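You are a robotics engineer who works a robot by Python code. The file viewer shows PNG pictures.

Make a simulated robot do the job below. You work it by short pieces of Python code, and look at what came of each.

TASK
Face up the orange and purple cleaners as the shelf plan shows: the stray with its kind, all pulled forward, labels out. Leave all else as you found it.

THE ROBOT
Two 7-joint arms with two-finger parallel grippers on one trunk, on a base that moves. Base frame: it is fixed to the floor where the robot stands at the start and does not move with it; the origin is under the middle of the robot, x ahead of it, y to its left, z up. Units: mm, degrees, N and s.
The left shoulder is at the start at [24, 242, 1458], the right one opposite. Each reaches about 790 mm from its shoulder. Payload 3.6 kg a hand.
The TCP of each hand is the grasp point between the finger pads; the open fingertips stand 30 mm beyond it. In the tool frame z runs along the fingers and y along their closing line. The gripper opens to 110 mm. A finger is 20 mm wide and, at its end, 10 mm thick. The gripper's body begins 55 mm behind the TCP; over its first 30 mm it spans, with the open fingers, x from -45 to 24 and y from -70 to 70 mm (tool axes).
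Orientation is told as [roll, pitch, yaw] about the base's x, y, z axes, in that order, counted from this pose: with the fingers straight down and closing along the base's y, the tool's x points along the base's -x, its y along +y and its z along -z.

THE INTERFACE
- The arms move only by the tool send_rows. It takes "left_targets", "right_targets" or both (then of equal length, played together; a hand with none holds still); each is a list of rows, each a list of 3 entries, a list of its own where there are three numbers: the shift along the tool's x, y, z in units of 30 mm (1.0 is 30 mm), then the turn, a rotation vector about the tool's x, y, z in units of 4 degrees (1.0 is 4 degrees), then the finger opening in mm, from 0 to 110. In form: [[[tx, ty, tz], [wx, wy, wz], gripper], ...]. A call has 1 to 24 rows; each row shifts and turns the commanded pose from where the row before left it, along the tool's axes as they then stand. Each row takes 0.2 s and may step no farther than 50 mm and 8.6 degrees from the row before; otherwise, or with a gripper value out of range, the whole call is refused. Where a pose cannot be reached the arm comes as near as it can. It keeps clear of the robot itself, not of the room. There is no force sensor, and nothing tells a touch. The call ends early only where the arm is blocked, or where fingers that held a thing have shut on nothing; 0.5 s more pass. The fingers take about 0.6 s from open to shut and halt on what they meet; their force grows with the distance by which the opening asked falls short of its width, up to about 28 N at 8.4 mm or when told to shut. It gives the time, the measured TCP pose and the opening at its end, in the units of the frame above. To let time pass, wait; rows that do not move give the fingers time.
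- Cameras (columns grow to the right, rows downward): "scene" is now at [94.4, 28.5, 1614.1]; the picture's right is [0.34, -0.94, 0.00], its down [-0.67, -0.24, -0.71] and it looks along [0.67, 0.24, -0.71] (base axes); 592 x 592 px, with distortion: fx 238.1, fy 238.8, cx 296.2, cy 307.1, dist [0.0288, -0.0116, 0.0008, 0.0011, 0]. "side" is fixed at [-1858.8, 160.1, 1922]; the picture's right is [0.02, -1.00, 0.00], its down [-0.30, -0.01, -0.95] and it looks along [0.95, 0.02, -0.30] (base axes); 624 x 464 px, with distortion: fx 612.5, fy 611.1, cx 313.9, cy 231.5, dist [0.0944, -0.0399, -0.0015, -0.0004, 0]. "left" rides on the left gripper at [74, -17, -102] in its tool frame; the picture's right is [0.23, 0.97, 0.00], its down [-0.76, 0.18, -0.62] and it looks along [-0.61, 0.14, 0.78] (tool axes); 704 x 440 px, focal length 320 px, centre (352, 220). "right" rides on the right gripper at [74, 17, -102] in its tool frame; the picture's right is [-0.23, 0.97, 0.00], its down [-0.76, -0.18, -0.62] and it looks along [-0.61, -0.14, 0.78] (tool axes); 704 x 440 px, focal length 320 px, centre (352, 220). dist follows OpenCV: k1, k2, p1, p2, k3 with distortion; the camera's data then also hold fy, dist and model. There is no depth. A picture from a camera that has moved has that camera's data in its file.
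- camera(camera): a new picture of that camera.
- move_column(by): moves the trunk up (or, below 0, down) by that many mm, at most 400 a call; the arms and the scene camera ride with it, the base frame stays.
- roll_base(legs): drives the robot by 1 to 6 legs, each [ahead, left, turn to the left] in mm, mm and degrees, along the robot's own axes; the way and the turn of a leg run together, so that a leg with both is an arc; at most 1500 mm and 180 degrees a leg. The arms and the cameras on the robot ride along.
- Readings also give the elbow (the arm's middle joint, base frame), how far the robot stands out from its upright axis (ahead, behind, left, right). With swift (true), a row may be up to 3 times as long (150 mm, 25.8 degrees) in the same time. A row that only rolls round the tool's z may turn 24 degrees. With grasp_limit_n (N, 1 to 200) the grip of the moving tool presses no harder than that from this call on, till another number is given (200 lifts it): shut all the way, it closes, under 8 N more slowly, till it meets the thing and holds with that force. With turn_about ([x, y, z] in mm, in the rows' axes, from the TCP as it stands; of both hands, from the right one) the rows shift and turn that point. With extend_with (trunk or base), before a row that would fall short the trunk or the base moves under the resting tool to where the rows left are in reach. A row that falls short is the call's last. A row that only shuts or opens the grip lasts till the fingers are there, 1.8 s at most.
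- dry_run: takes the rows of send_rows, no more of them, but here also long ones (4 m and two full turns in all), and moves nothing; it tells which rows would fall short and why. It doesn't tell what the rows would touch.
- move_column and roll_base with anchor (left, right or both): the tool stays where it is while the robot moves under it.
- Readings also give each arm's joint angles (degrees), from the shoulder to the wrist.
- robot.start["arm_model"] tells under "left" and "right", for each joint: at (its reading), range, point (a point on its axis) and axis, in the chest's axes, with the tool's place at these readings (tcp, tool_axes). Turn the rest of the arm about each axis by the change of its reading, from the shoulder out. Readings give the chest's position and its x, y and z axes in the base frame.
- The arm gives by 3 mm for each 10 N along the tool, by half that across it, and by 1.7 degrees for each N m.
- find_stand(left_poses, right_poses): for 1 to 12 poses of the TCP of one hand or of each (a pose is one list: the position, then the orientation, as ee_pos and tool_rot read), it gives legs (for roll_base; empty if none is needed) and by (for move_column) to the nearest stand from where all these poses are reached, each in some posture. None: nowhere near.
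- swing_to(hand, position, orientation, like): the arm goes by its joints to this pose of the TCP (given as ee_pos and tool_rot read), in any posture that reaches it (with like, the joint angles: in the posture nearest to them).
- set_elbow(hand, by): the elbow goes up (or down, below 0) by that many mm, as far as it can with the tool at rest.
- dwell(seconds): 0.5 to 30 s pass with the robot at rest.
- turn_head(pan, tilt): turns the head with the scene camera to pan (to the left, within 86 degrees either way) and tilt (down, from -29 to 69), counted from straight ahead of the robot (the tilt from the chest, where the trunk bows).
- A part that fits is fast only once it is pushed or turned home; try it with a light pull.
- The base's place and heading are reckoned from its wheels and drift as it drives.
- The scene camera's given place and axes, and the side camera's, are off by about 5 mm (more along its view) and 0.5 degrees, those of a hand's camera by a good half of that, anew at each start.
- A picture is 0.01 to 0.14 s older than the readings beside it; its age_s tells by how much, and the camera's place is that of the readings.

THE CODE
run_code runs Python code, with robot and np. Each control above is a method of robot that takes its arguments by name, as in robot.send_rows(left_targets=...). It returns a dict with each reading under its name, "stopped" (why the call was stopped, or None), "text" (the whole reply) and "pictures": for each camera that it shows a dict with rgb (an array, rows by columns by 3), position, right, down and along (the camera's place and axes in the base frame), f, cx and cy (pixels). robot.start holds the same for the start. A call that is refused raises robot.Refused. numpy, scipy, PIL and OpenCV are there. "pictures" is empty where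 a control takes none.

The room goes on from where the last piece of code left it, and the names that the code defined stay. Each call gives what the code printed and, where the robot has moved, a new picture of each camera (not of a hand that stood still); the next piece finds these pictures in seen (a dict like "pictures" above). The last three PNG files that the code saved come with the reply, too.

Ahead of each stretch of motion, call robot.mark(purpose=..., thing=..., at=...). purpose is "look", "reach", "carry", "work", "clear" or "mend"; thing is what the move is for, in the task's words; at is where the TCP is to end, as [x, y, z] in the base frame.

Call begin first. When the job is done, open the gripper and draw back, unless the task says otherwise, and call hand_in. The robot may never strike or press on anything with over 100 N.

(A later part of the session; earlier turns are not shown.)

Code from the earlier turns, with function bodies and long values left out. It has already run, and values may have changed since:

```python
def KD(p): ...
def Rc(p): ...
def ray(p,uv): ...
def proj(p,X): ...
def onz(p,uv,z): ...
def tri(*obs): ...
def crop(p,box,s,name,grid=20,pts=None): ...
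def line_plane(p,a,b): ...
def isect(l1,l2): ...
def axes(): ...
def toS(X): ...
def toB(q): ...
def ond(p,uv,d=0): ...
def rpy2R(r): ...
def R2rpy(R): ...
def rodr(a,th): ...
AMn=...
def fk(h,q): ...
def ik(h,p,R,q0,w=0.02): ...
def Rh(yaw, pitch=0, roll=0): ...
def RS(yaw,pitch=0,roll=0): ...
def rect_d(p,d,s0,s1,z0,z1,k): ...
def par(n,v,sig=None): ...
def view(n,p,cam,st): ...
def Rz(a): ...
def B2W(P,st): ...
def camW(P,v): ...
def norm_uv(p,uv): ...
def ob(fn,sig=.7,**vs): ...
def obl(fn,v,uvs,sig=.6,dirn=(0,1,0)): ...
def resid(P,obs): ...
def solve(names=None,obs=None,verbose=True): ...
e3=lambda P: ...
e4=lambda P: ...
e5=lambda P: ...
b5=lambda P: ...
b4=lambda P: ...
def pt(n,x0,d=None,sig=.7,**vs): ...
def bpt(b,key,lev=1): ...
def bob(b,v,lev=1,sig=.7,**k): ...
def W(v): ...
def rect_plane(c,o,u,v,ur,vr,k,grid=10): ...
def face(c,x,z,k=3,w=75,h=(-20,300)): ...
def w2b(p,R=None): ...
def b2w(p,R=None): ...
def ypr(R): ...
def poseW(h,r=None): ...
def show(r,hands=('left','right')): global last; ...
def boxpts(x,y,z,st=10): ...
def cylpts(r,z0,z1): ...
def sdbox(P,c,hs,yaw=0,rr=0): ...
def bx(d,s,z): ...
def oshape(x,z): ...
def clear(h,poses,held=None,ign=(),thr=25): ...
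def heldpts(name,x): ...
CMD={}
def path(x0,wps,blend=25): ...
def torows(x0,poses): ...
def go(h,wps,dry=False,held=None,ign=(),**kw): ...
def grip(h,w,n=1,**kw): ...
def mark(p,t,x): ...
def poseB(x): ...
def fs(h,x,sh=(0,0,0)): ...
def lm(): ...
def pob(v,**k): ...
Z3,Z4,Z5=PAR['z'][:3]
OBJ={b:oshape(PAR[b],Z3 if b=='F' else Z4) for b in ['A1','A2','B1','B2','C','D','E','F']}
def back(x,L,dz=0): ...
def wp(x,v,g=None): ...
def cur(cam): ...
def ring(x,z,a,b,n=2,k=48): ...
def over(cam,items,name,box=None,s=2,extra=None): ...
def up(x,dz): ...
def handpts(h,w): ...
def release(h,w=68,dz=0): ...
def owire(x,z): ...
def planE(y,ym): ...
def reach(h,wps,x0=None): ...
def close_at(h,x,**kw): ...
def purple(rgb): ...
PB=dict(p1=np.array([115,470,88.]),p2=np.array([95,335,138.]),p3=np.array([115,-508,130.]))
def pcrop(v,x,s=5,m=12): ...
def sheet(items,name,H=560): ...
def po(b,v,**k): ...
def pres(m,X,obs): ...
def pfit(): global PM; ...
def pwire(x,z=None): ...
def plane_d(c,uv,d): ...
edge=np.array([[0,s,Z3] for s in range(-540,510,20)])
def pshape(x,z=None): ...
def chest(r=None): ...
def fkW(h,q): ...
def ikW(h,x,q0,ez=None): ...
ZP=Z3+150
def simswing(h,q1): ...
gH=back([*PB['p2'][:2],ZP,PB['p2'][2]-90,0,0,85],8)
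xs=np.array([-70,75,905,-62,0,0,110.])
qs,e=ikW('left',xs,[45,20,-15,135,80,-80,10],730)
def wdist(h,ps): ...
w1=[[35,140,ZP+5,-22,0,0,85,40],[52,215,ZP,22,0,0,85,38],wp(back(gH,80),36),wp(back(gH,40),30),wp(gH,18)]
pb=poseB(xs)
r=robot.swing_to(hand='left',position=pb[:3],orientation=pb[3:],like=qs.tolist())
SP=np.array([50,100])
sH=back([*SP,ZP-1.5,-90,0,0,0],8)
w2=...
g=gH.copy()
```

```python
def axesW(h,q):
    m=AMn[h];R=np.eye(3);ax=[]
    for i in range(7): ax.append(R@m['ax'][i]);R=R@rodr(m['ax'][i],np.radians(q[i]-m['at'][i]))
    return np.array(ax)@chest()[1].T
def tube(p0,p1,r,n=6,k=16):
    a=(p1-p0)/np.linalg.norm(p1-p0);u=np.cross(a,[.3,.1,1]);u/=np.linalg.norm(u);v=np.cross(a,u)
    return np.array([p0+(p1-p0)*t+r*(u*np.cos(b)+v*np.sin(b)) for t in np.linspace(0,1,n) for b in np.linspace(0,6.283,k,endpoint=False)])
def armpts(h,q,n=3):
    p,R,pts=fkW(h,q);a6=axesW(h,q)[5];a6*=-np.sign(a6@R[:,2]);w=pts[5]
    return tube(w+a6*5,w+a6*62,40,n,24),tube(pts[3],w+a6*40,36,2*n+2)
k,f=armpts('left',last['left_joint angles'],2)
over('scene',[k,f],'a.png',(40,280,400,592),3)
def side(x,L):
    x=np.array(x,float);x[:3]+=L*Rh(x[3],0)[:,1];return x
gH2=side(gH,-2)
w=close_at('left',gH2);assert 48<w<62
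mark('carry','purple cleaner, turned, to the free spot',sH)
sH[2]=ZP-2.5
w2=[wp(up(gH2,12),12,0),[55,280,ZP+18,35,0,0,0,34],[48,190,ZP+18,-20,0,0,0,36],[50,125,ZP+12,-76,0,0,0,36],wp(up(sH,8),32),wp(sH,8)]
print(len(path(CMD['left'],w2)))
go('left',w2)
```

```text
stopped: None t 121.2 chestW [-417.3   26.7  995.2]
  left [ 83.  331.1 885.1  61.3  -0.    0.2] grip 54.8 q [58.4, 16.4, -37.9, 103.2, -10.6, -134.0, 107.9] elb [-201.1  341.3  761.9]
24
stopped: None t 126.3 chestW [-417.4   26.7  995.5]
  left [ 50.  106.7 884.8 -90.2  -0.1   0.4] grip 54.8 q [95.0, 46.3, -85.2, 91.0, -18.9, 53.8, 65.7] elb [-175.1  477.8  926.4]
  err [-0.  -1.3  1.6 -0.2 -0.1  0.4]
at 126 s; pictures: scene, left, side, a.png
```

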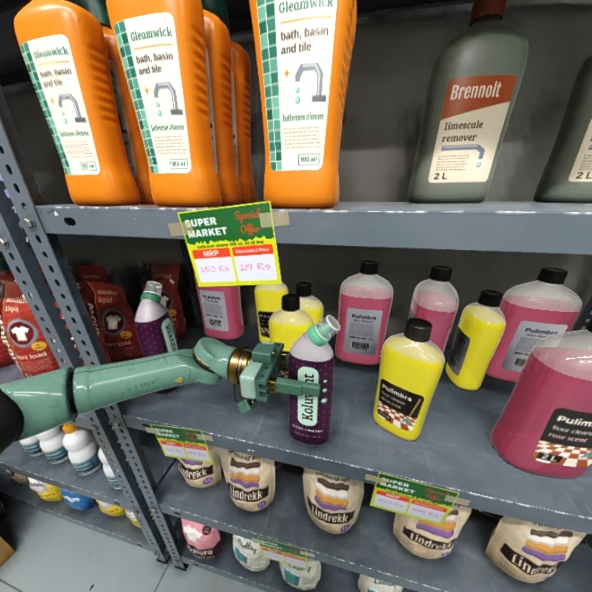

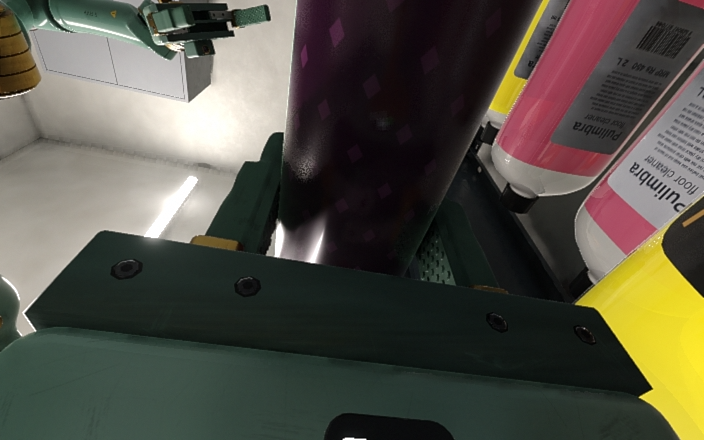

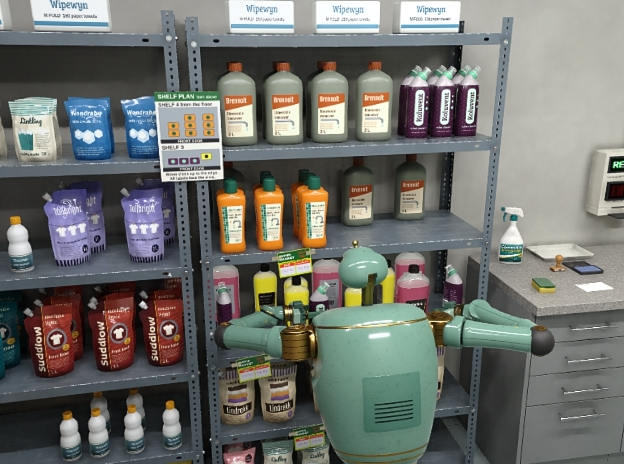

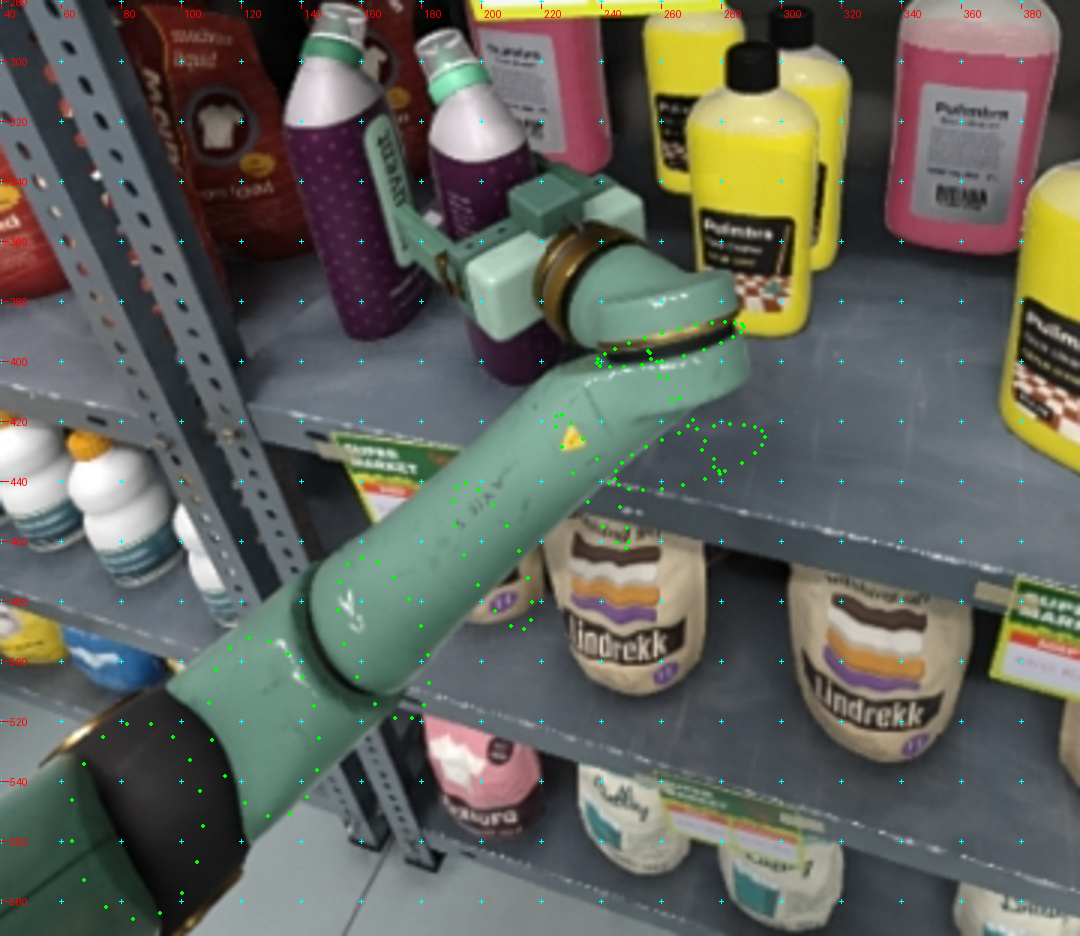

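```python
PB['p2']=np.array([50,99,0.]);OBJ['p2']=pshape(PB['p2'])
over('scene',[pwire(PB['p2']),pwire(PB['p1']),ring([170,165,0],Z3+3,27,46,3.3),ring([170,165,0],Z3+190,29,49,3.3)],'a.png',(120,270,400,470),4.5)
c1=PB['p1'][:2];y1_=PB['p1'][2]
gP=np.array([*c1,ZP,y1_,0,0,110])
w1=[[50,185,ZP,-86,0,0,80,30],[62,255,ZP,-50,0,0,100,36],[62,320,ZP,5,0,0,110,36],wp(back([*c1,ZP,58,0,0,110],85),36),wp(back([*c1,ZP,72,0,0,110],18),30),wp(gP,24)]
x=CMD['left'].copy();x[6]=80;ps=path(x,w1);clear('left',ps);wdist('left',ps)
PD=42;PS=[443,348,254]
pP=np.array([PD-1,PS[0],ZP-2.5,0,0,0,0])
w2=[wp(up(gP,10),12,0),[98,452,ZP+12,60,0,0,0,34],[60,440,ZP+12,22,0,0,0,34],[42,441,ZP+10,6,0,0,0,28],wp(up(pP,8),18),wp(pP,7)]
HW=82;g=gP.copy();g[6]=0;ps=path(g,w2);clear('left',ps,heldpts('p1',g),('p1',));wdist('left',ps)
reach('left',w1,x);reach('left',w1+w2,x)
```

```text
clearance {('fing', 'p2'): (11.6, 1), ('body', 'y1'): (20.5, 27), ('body', 'p1'): (21.5, 3), ('fing', 'p1'): (11.7, 26)}
  wrist-shoulder min/max 295 14 540
  clearance {('held', 's3'): (-2.4, 16), ('body', 'y1'): (23.9, 1), ('fing', 'postL'): (7.0, 15), ('body', 'postL'): (10.0, 16), ('held', 'tag3'): (13.5, 16)}
  wrist-shoulder min/max 310 12 539
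30 every row is in reach
46 every row is in reach
at 126 s; pictures: scene, side, a.png
```

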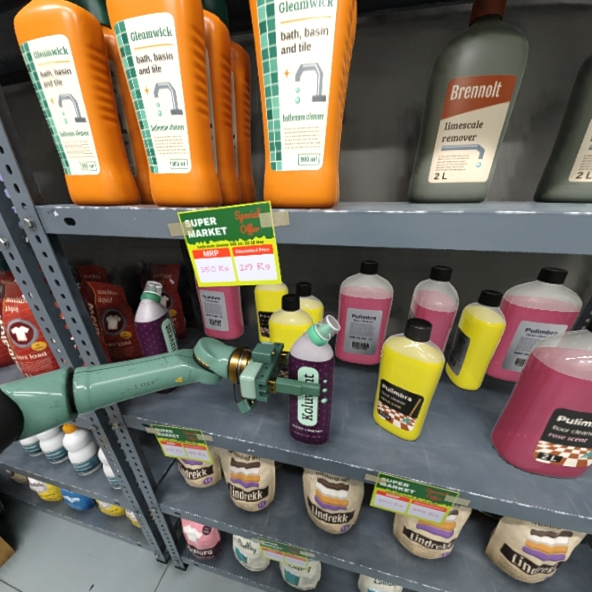

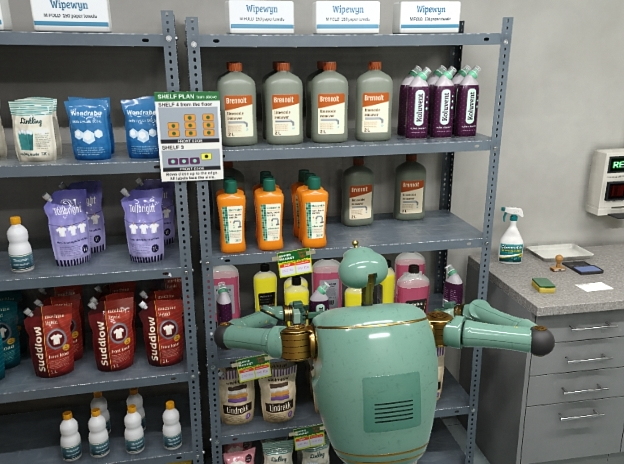

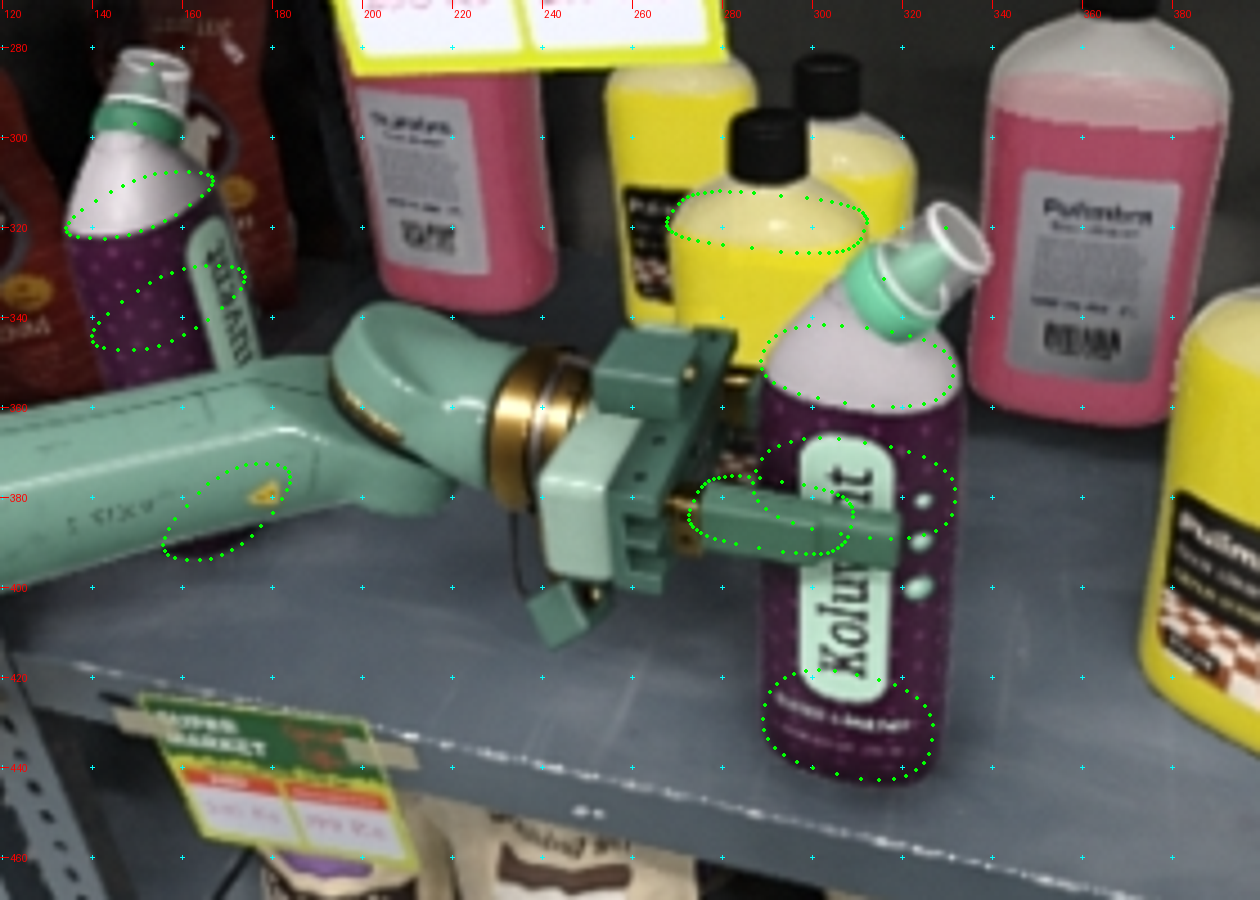

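```python
mark('clear','purple cleaner on the free spot',w1[0])
release('left',80)
mark('reach','leftmost purple cleaner',gP)
go('left',w1[:4])
```

```text
stopped: None t 127.4 chestW [-417.4   26.7  995.3]
  left [ 48.9 107.7 882.2 -90.1  -0.1  -0.1] grip 79.6 q [94.9, 46.1, -85.3, 90.6, -18.9, 54.2, 65.8] elb [-173.4  476.2  922.8]
stopped: None t 132.4 chestW [-417.5   26.7  995.2]
  left [ 62.7 398.3 885.8  58.   -0.1   0.2] grip 109.9 q [43.2, 7.6, -12.5, 113.7, -36.2, -96.6, 75.8] elb [-259.7  307.4  709.6]
  err [ 0.7  1.6  0.1 -0.  -0.1  0.2]
at 132 s; pictures: scene, left, side
```

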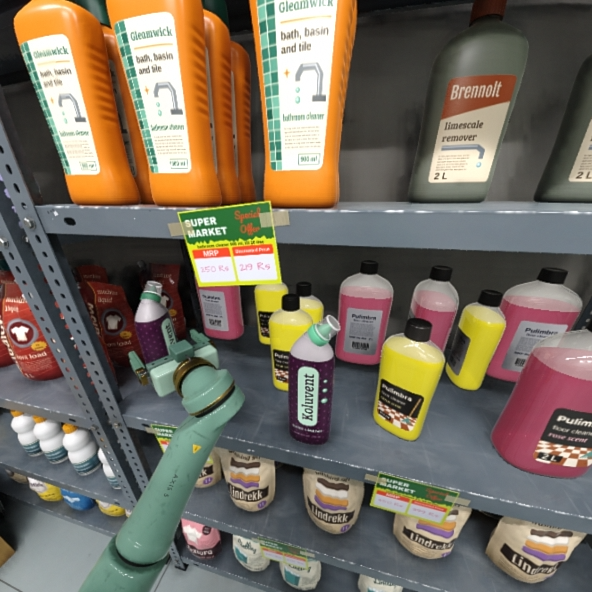

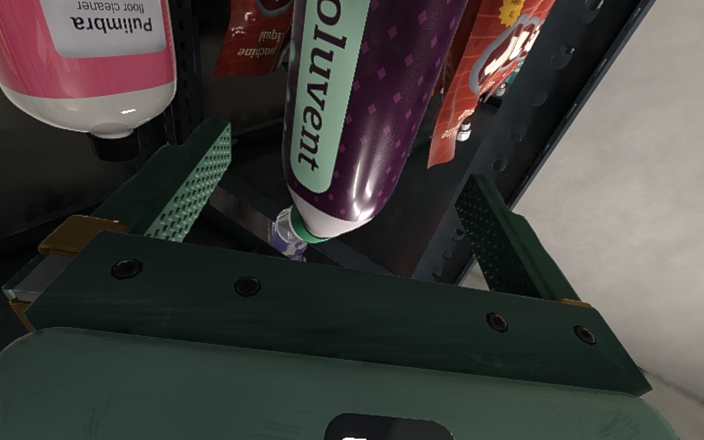

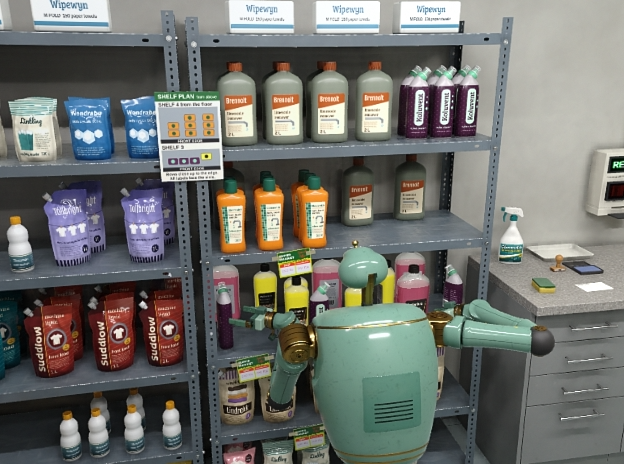

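```python
over('left',[pwire(PB['p1'])],'a.png',(150,0,600,300),3)
over('scene',[pwire(PB['p2'])],'b.png',(250,290,400,470),5)
reach('left',w1[4:]+w2)
```

```text
24 every row is in reach
at 132 s; pictures: scene, side, a.png, b.png
```

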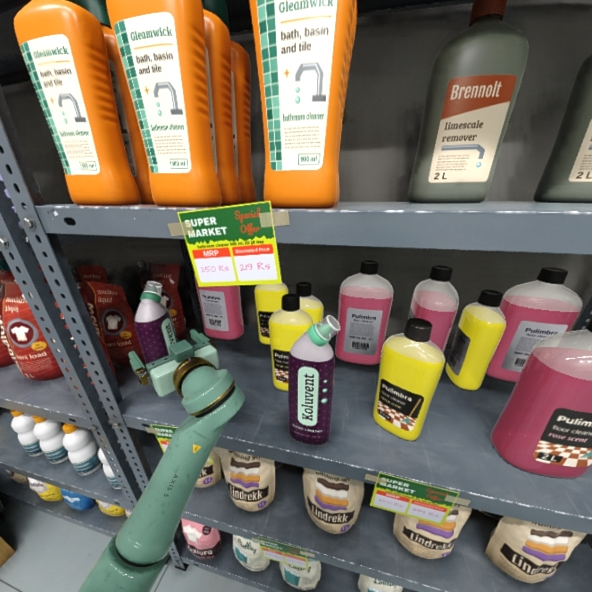

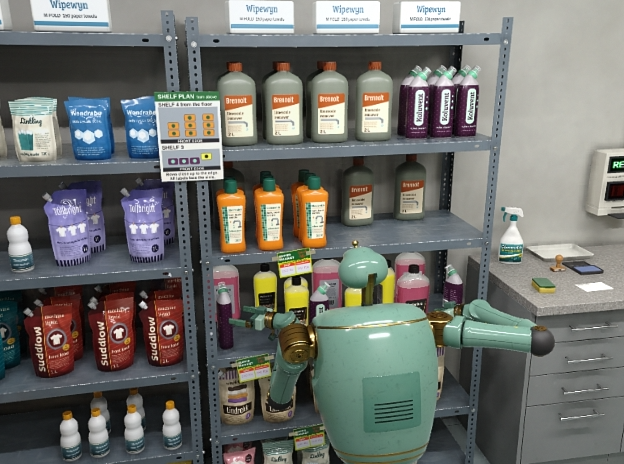

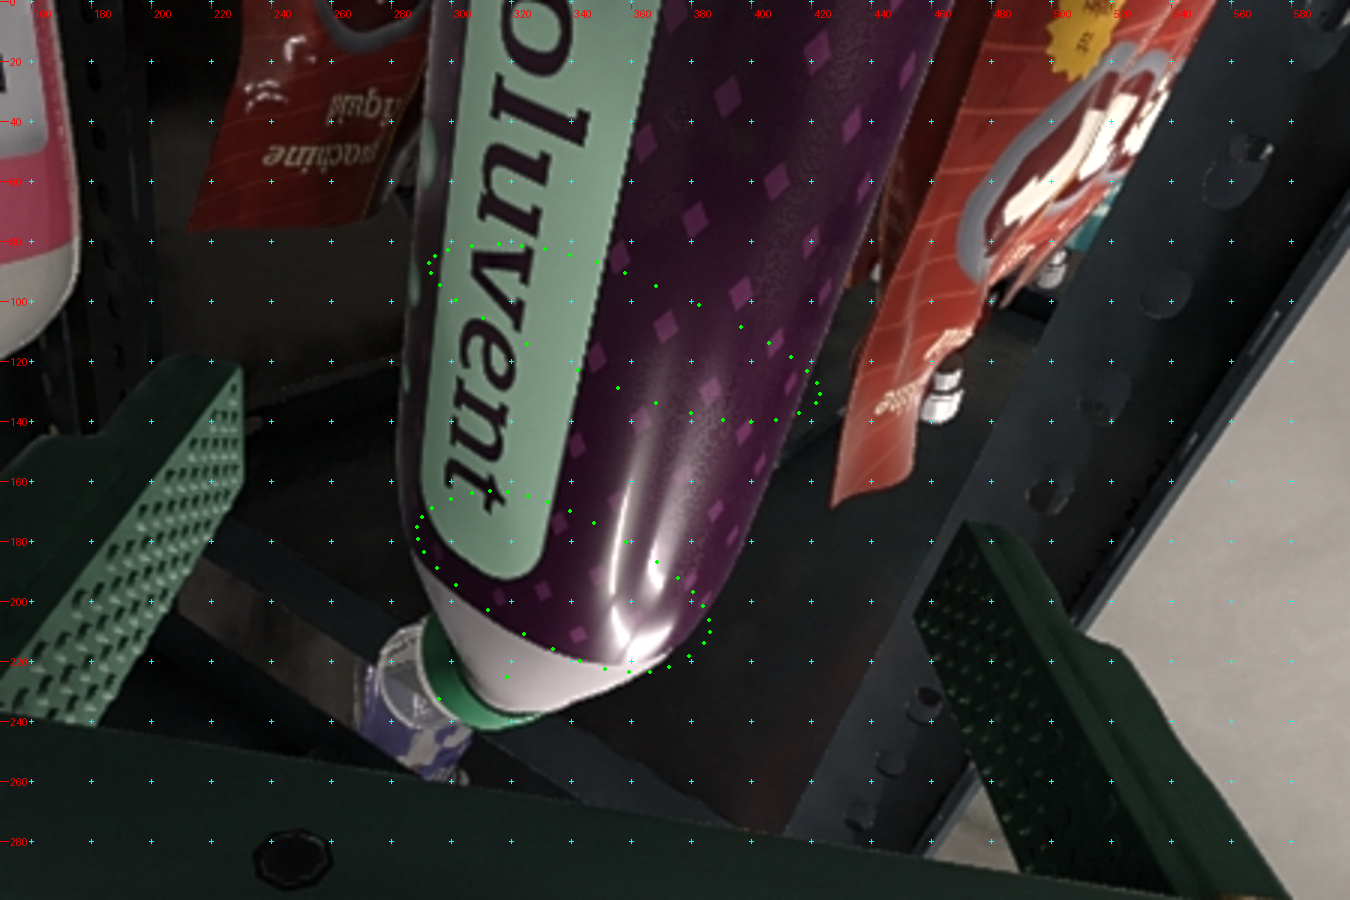

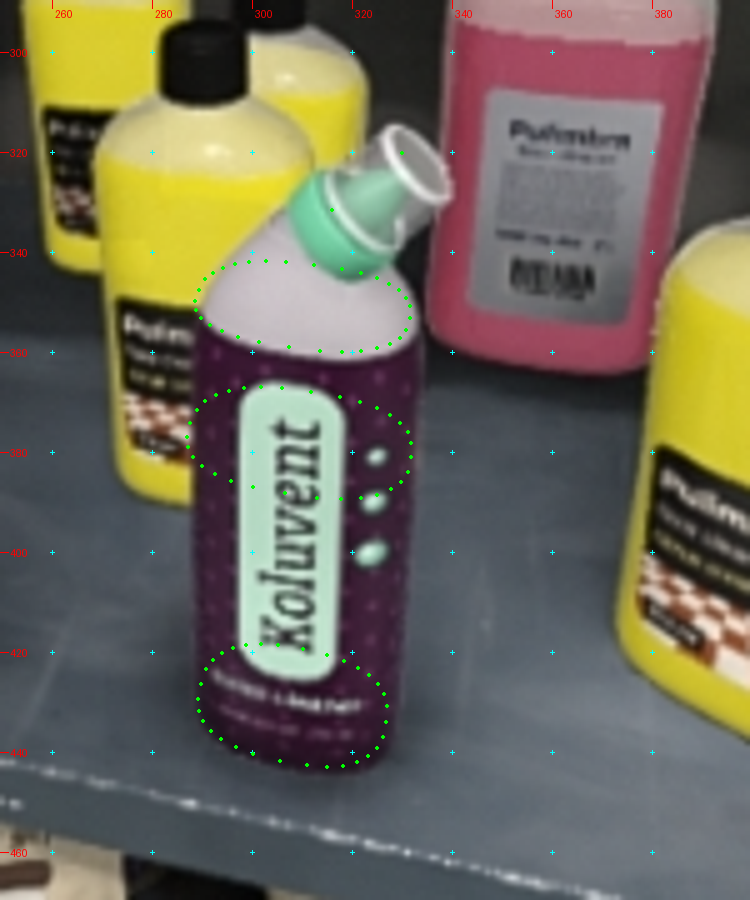

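```python
c1=np.array([107.5,468.5]);gP=np.array([*c1,ZP,96.5,0,0,110])
go('left',[wp(back([*c1,ZP,72,0,0,110],18),30),wp(gP,24)])
w=grip('left',0)
```

```text
stopped: None t 134.3 chestW [-417.1   26.6  994.8]
  left [107.9 467.6 885.9  96.4  -0.3   0.2] grip 109.9 q [69.4, -0.5, 1.8, 64.8, -55.6, -114.8, 105.2] elb [-150.8  269.1  800.9]
  err [ 0.4 -0.9  0.2 -0.1 -0.3  0.2]
stopped: None t 135.4 chestW [-417.    26.8  994.8]
  left [108.  467.7 885.5  96.2  -0.2   0.2] grip 77.3 q [69.3, -0.5, 1.8, 64.9, -55.5, -114.8, 105.1] elb [-150.8  269.1  800.9]
at 135 s; pictures: scene, left, side
```

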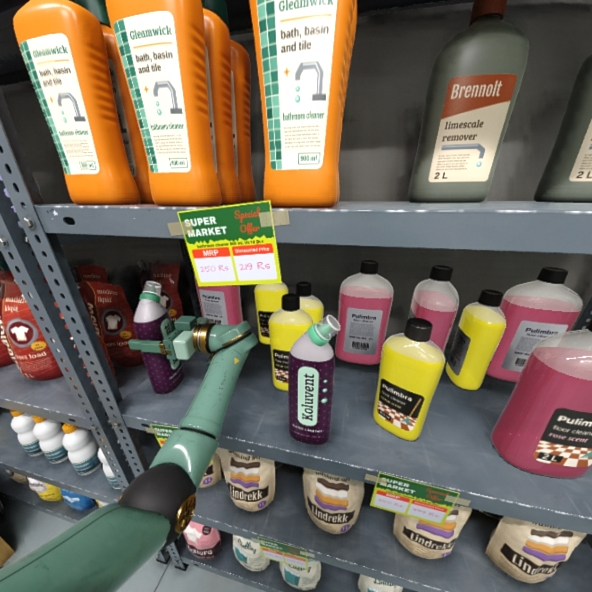

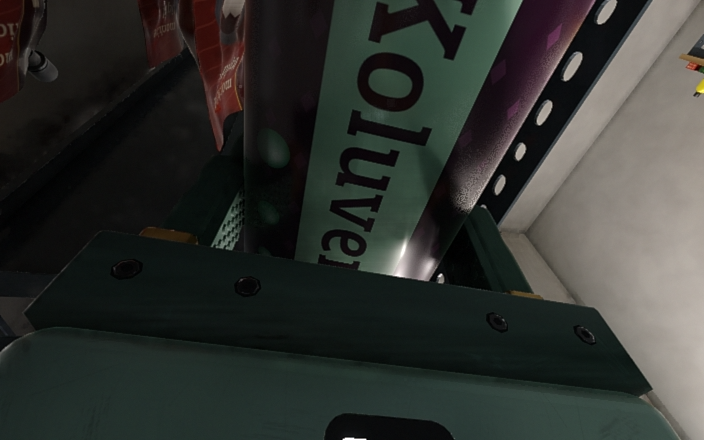

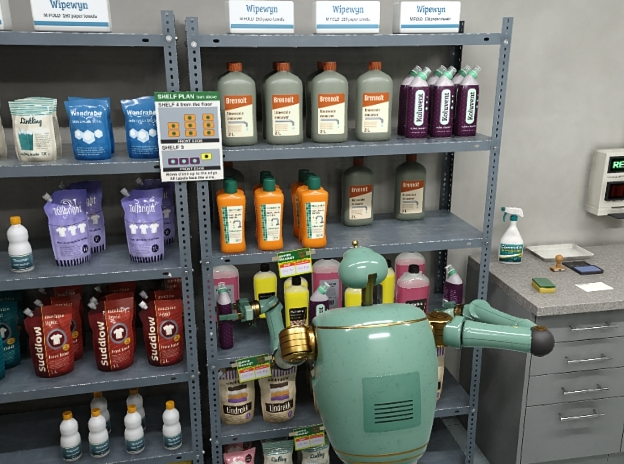

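```python
PS=[444,351,259]
pP=np.array([PD-1,PS[0],ZP-2.5,.5,0,0,0])
w2=[wp(up(gP,10),12,0),[98,452,ZP+12,60,0,0,0,34],[60,440,ZP+12,22,0,0,0,34],[42,441,ZP+10,6,0,0,0,28],wp(up(pP,8),18),wp(pP,7)]
mark('carry','purple cleaner to the left place',pP)
go('left',w2)
```

```text
stopped: None t 139.3 chestW [-417.3   26.7  995. ]
  left [ 40.8 443.7 884.5   0.4  -0.3   0.3] grip 77.3 q [8.7, 52.7, 14.0, 126.6, 16.2, -33.5, 55.5] elb [-415.2  521.1  803.3]
  err [-0.2 -0.3  1.3 -0.1 -0.3  0.3]
at 139 s; pictures: scene, left, side
```

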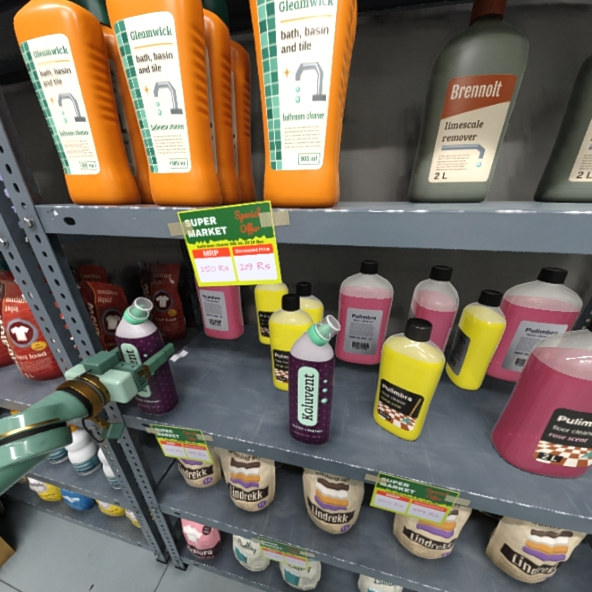

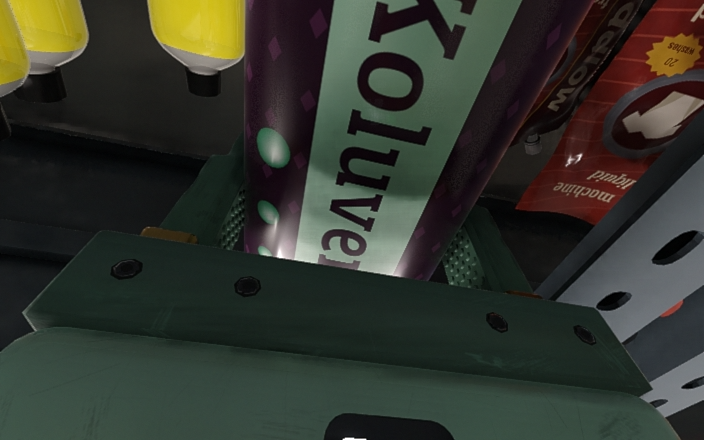

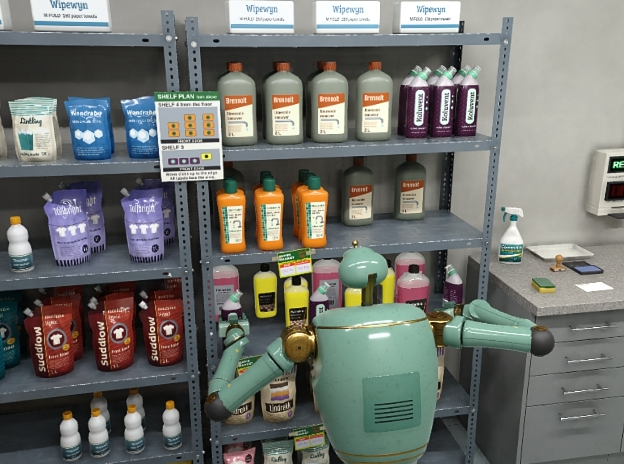

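```python
PB['p1']=np.array([PD,PS[0],0.]);OBJ['p1']=pshape(PB['p1']);PB['p2']=np.array([50,98,0.]);OBJ['p2']=pshape(PB['p2'])
over('scene',[pwire(PB['p1']),edge],'a.png',(40,260,260,480),4.5)
over('side',[pwire(PB['p1'])],'b.png',(195,265,300,370),7)
OB=25
g2=back([*PB['p2'][:2],ZP,OB,0,0,105],12)
w1=[[-28,443,ZP,0,0,0,87,24],[-30,390,ZP-10,-8,0,0,95,36],[5,290,ZP-20,-12,0,0,105,42],[-10,190,ZP-20,-15,0,0,105,42],[-28,105,ZP-10,-3,0,0,105,38],wp(back([*PB['p2'][:2],ZP,12,0,0,105],68),32),wp(back([*PB['p2'][:2],ZP,20,0,0,105],30),28),wp(g2,20)]
x=CMD['left'].copy();x[6]=87;ps=path(x,w1);clear('left',ps);wdist('left',ps)
p2=back([PD-1,PS[1],ZP-2.5,OB,0,0,0],12)
w2=[wp(up(g2,11),12,0),[p2[0]+4,200,ZP+16,OB,0,0,0,36],[p2[0],p2[1]-25,ZP+10,OB,0,0,0,36],wp(up(p2,8),16),wp(p2,7)]
HW=80;g=g2.copy();g[6]=0;ps=path(g,w2);clear('left',ps,heldpts('p2',g),('p2',));wdist('left',ps)
w3=[wp(back(p2,55,2),24,87)]
reach('left',w1,x);reach('left',w1+w2+w3,x)
```

```text
clearance {('fing', 'postL'): (3.9, 0), ('fing', 'p1'): (0.7, 5), ('body', 'postL'): (21.5, 0), ('fing', 'p2'): (10.8, 15)}
  wrist-shoulder min/max 242 10 385
  clearance {('held', 's3'): (-2.4, 10), ('held', 'tag3'): (13.5, 10), ('fing', 'p1'): (-0.8, 10), ('held', 'p1'): (2.0, 9)}
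  wrist-shoulder min/max 277 8 383
18 left hand would fall short: row 11 (row 11: joint 4 at its end (1 is at the shoulder); short by 24.0 mm and 2.0 degrees; another posture of the arm reaches the last pose; with extend_with the robot looks for a place from which the rows are in reach)
30 left hand would fall short: row 6, 15 (row 6: joint 4 at its end (1 is at the shoulder); short by 73.0 mm and 10.0 degrees; the last pose is in reach with the trunk moved by 50.0 mm; with extend_with the robot looks for a place from which the rows are in reach)
at 139 s; pictures: scene, side, a.png, b.png
```

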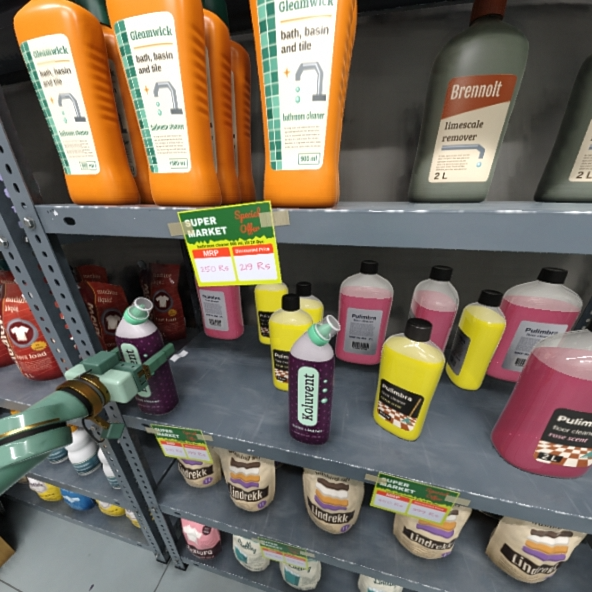

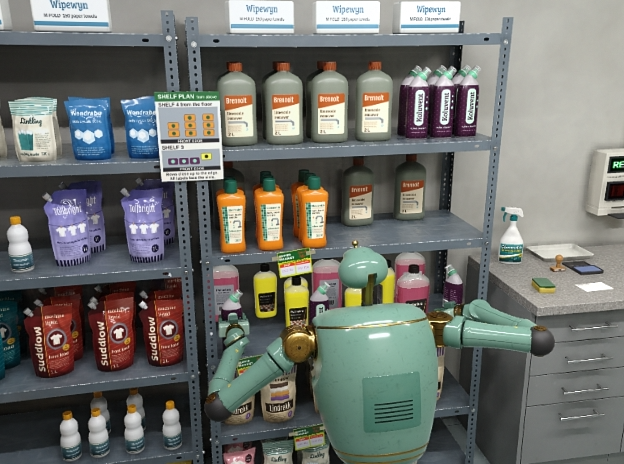

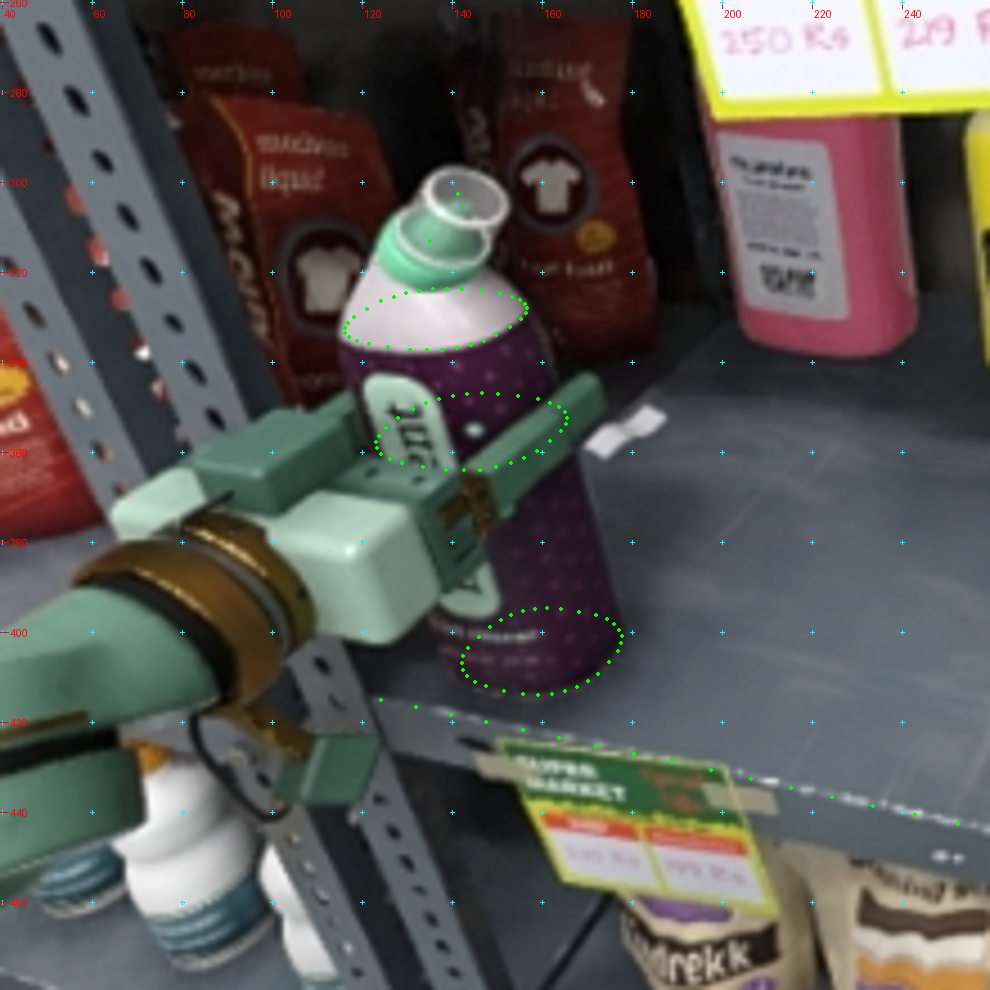

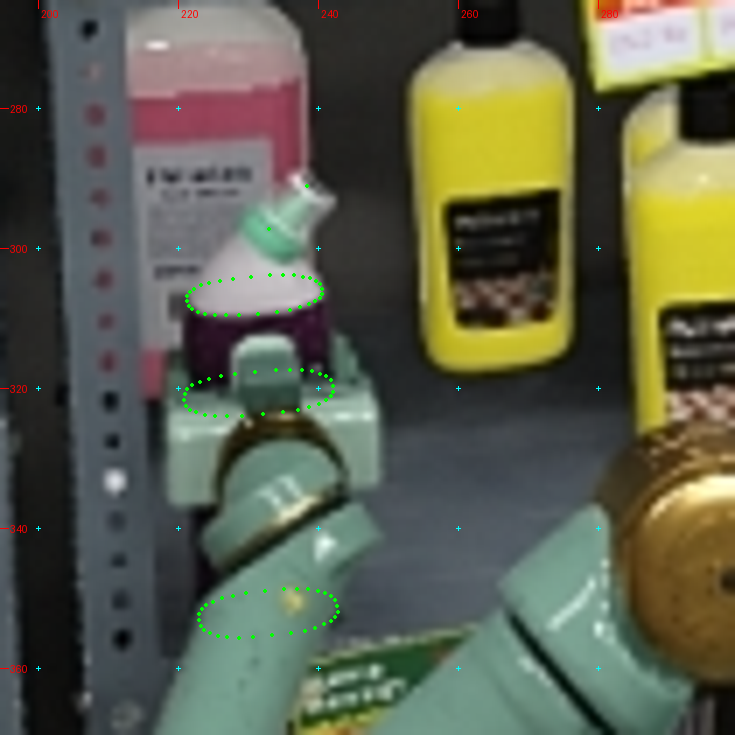

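```python
w1=[[-36,443.5,ZP,0,0,0,86,24]]
x=CMD['left'].copy();x[6]=86;assert reach('left',w1,x)
mark('clear','purple cleaner in the left place',w1[0])
release('left',86);go('left',w1)
mark('reach','purple cleaner on the free spot',g2)
r=robot.move_column(by=100,anchor='both');show(r);print(r['text'][-300:])
```

```text
5 every row is in reach
stopped: None t 139.8 chestW [-417.4   26.8  994.9]
  left [ 40.9 444.4 884.5   0.5  -0.1   0.3] grip 86.0 q [8.6, 52.6, 14.0, 126.3, 16.1, -33.1, 55.3] elb [-416.3  521.5  803.6]
stopped: None t 141.4 chestW [-417.4   26.8  994.9]
  left [-35.7 444.4 886.4  -0.2  -0.1   0.3] grip 86.0 q [-14.4, 47.5, 33.0, 138.6, 18.8, -29.0, 52.2] elb [-498.7  510.2  811. ]
  err [ 0.3  0.9  0.7 -0.2 -0.1  0.3]
stopped: None t 143.4 chestW [-459.6   27.2 1094.6]
  left [-36.5 444.4 883.9  -0.1  -0.    0.2] grip 86.0 q [-9.1, 38.9, 14.4, 121.1, 2.7, -14.7, 45.5] elb [-516.4  470.7  858.5]
  right [-133.3 -310.4  909.8   38.9   20.2    4.4] grip 109.9 q [113.0, 114.0, -122.4, 134.0, 141.0, -17.7, -62.2] elb [-536.9 -510.7 1056.8]
531.4, 1056.8]
trunk travel left (down, up): [-210.0, 553.0]
robot x, y, heading: [-181.7, -14.1, 12.8]
stands out: [547.0, 317.0, 513.0, 606.0]
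chest position: [-94.2, 10.6, 1094.6]
chest axes: [[0.9452, 0.2168, -0.244], [-0.2235, 0.9747, 0.0], [0.2378, 0.0545, 0.9698]]
head pan, tilt: [12.0, 25.0]
at 143 s; pictures: scene, left, side
```

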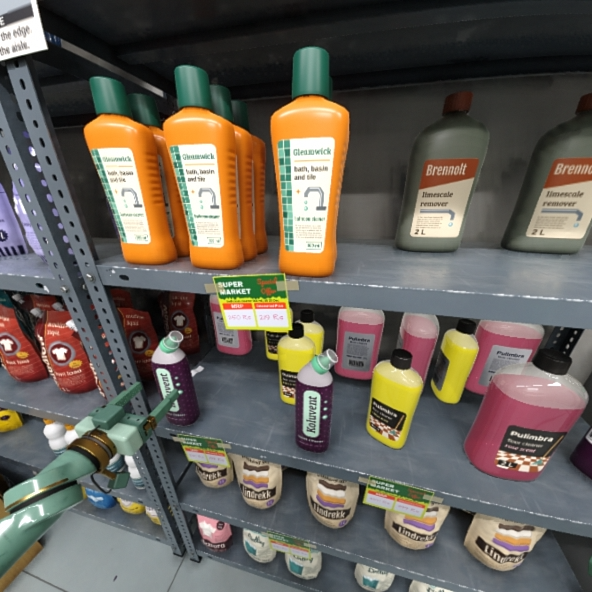

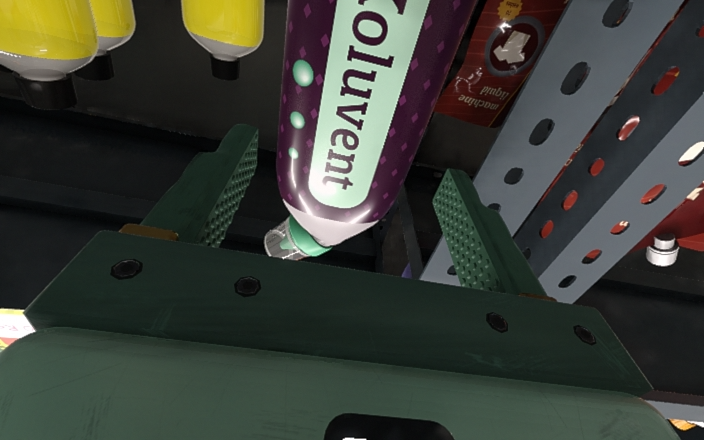

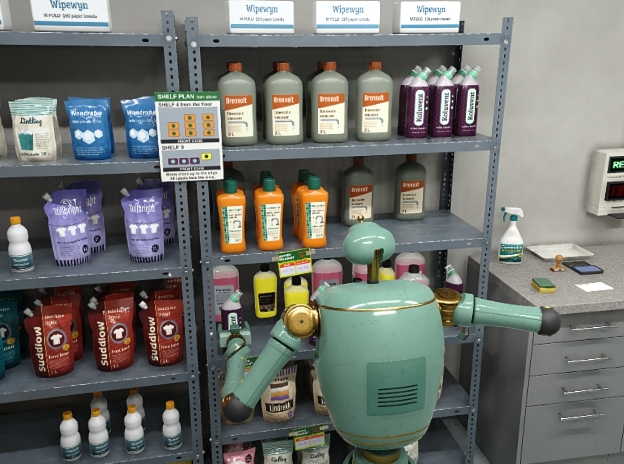

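```python
CMD['left']=np.r_[poseW('left'),86];CMD['right']=np.r_[poseW('right'),110]
def pshape(x,z=None):
    z=Z3 if z is None else z;o=Rz(x[2])@[0,-18,0]
    return [([x[0],x[1],z+103],[28,40,103],x[2],26),([x[0]+o[0],x[1]+o[1],z+239],[19,28,33],x[2],18)]
for b in PB: OBJ[b]=pshape(PB[b])
OB=22;PS=[444,348,252]
g2=back([*PB['p2'][:2],ZP,OB,0,0,105],13)
w1=[[-42,380,ZP,-3,0,0,95,36],[-35,190,ZP,-6,0,0,105,45],[-32,100,ZP,4,0,0,105,38],wp(back([*PB['p2'][:2],ZP,14,0,0,105],68),30),wp(back([*PB['p2'][:2],ZP,20,0,0,105],32),28),wp(g2,20)]
ps=path(CMD['left'],w1);clear('left',ps);wdist('left',ps)
p2=back([PD-1,PS[1],ZP-2.5,OB,0,0,0],13)
w2=[wp(up(g2,11),12,0),[p2[0]+4,200,ZP+16,OB,0,0,0,36],[p2[0],p2[1]-25,ZP+10,OB,0,0,0,36],wp(up(p2,8),14),wp(p2,7)]
HW=79;g=g2.copy();g[6]=0;ps=path(g,w2);clear('left',ps,heldpts('p2',g),('p2',));wdist('left',ps)
w3=[wp(back(p2,55,2),24,85)]
if reach('left',w1) and reach('left',w1+w2+w3): go('left',w1)
```

```text
clearance {('fing', 'postL'): (24.9, 0), ('fing', 'p1'): (22.4, 1), ('fing', 'p2'): (12.6, 12)}
  wrist-shoulder min/max 298 4 442
  clearance {('held', 's3'): (-2.4, 11), ('held', 'tag3'): (13.0, 11), ('fing', 'p1'): (3.8, 11), ('held', 'p1'): (10.1, 10)}
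  wrist-shoulder min/max 355 8 440
14 every row is in reach
26 every row is in reach
stopped: None t 147.3 chestW [-462.    26.4 1094.8]
  left [ 37.7  92.2 888.1  21.8   0.1  -0.2] grip 103.3 q [29.2, -7.6, -41.4, 97.0, -51.8, -79.6, 87.3] elb [-343.7  209.   801.9]
  err [-0.2 -0.9  2.4 -0.2  0.1 -0.2]
at 147 s; pictures: scene, left, side
```

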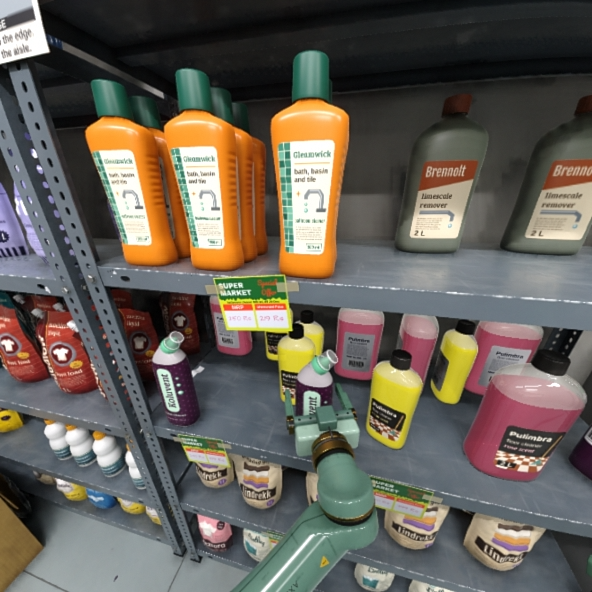

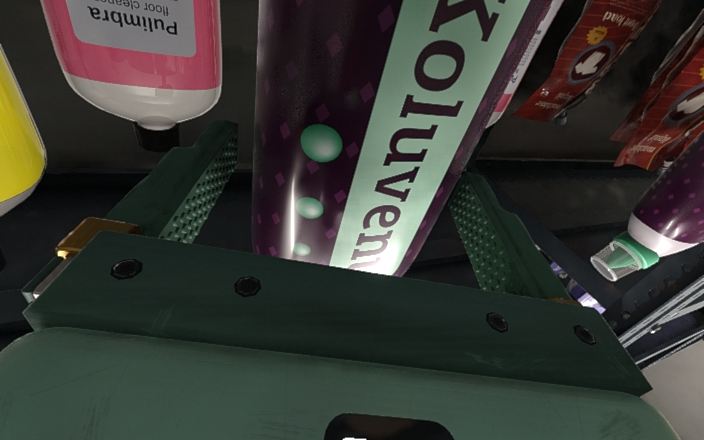

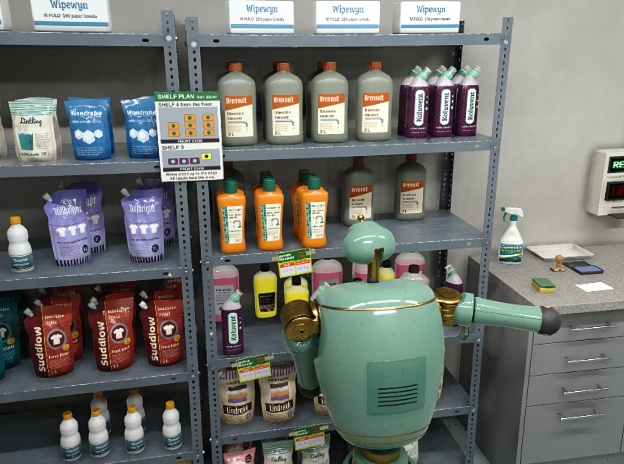

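```python
w=grip('left',0)
```

```text
stopped: None t 148.2 chestW [-461.6   26.5 1094.8]
  left [ 37.9  92.1 887.7  21.9   0.2  -0.3] grip 76.3 q [29.2, -7.7, -41.4, 96.9, -52.0, -79.7, 87.5] elb [-342.1  209.2  804.5]
at 148 s; pictures: scene, left, side
```

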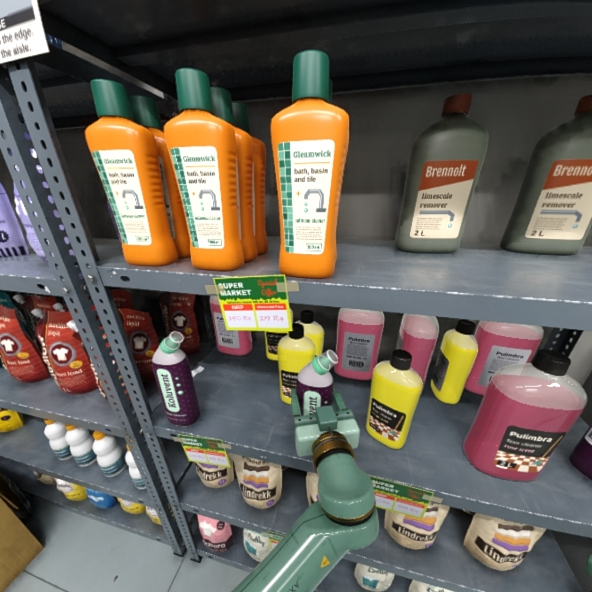

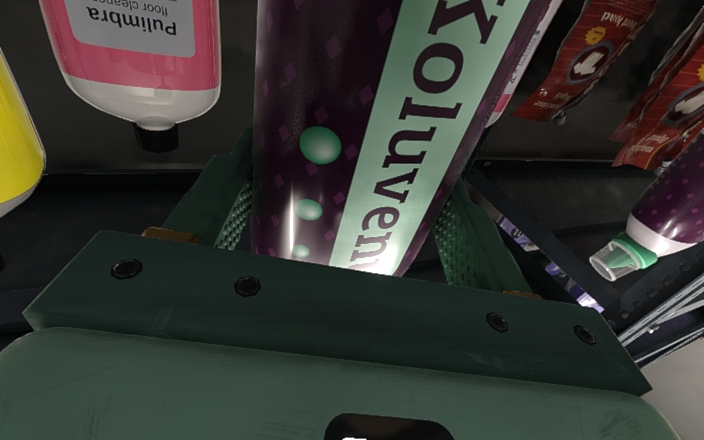

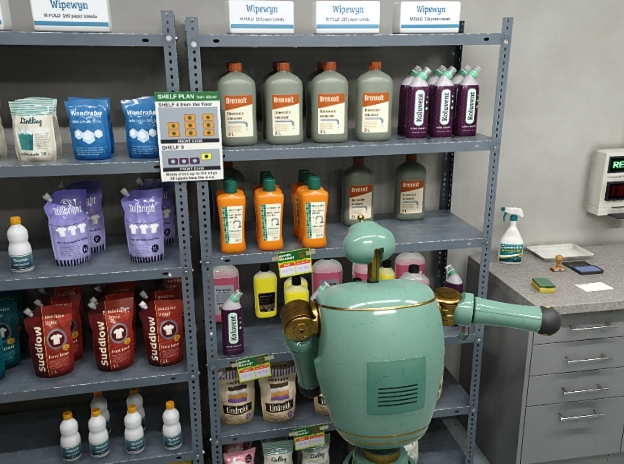

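```python
over('scene',[pwire(PB['p1']),pwire(PB['p2']),edge],'a.png',(120,310,370,480),5)
over('left',[pwire(PB['p1']),pwire(PB['p2'])],'b.png',(150,0,704,320),2.2)
```

```text
at 148 s; pictures: a.png, b.png
```

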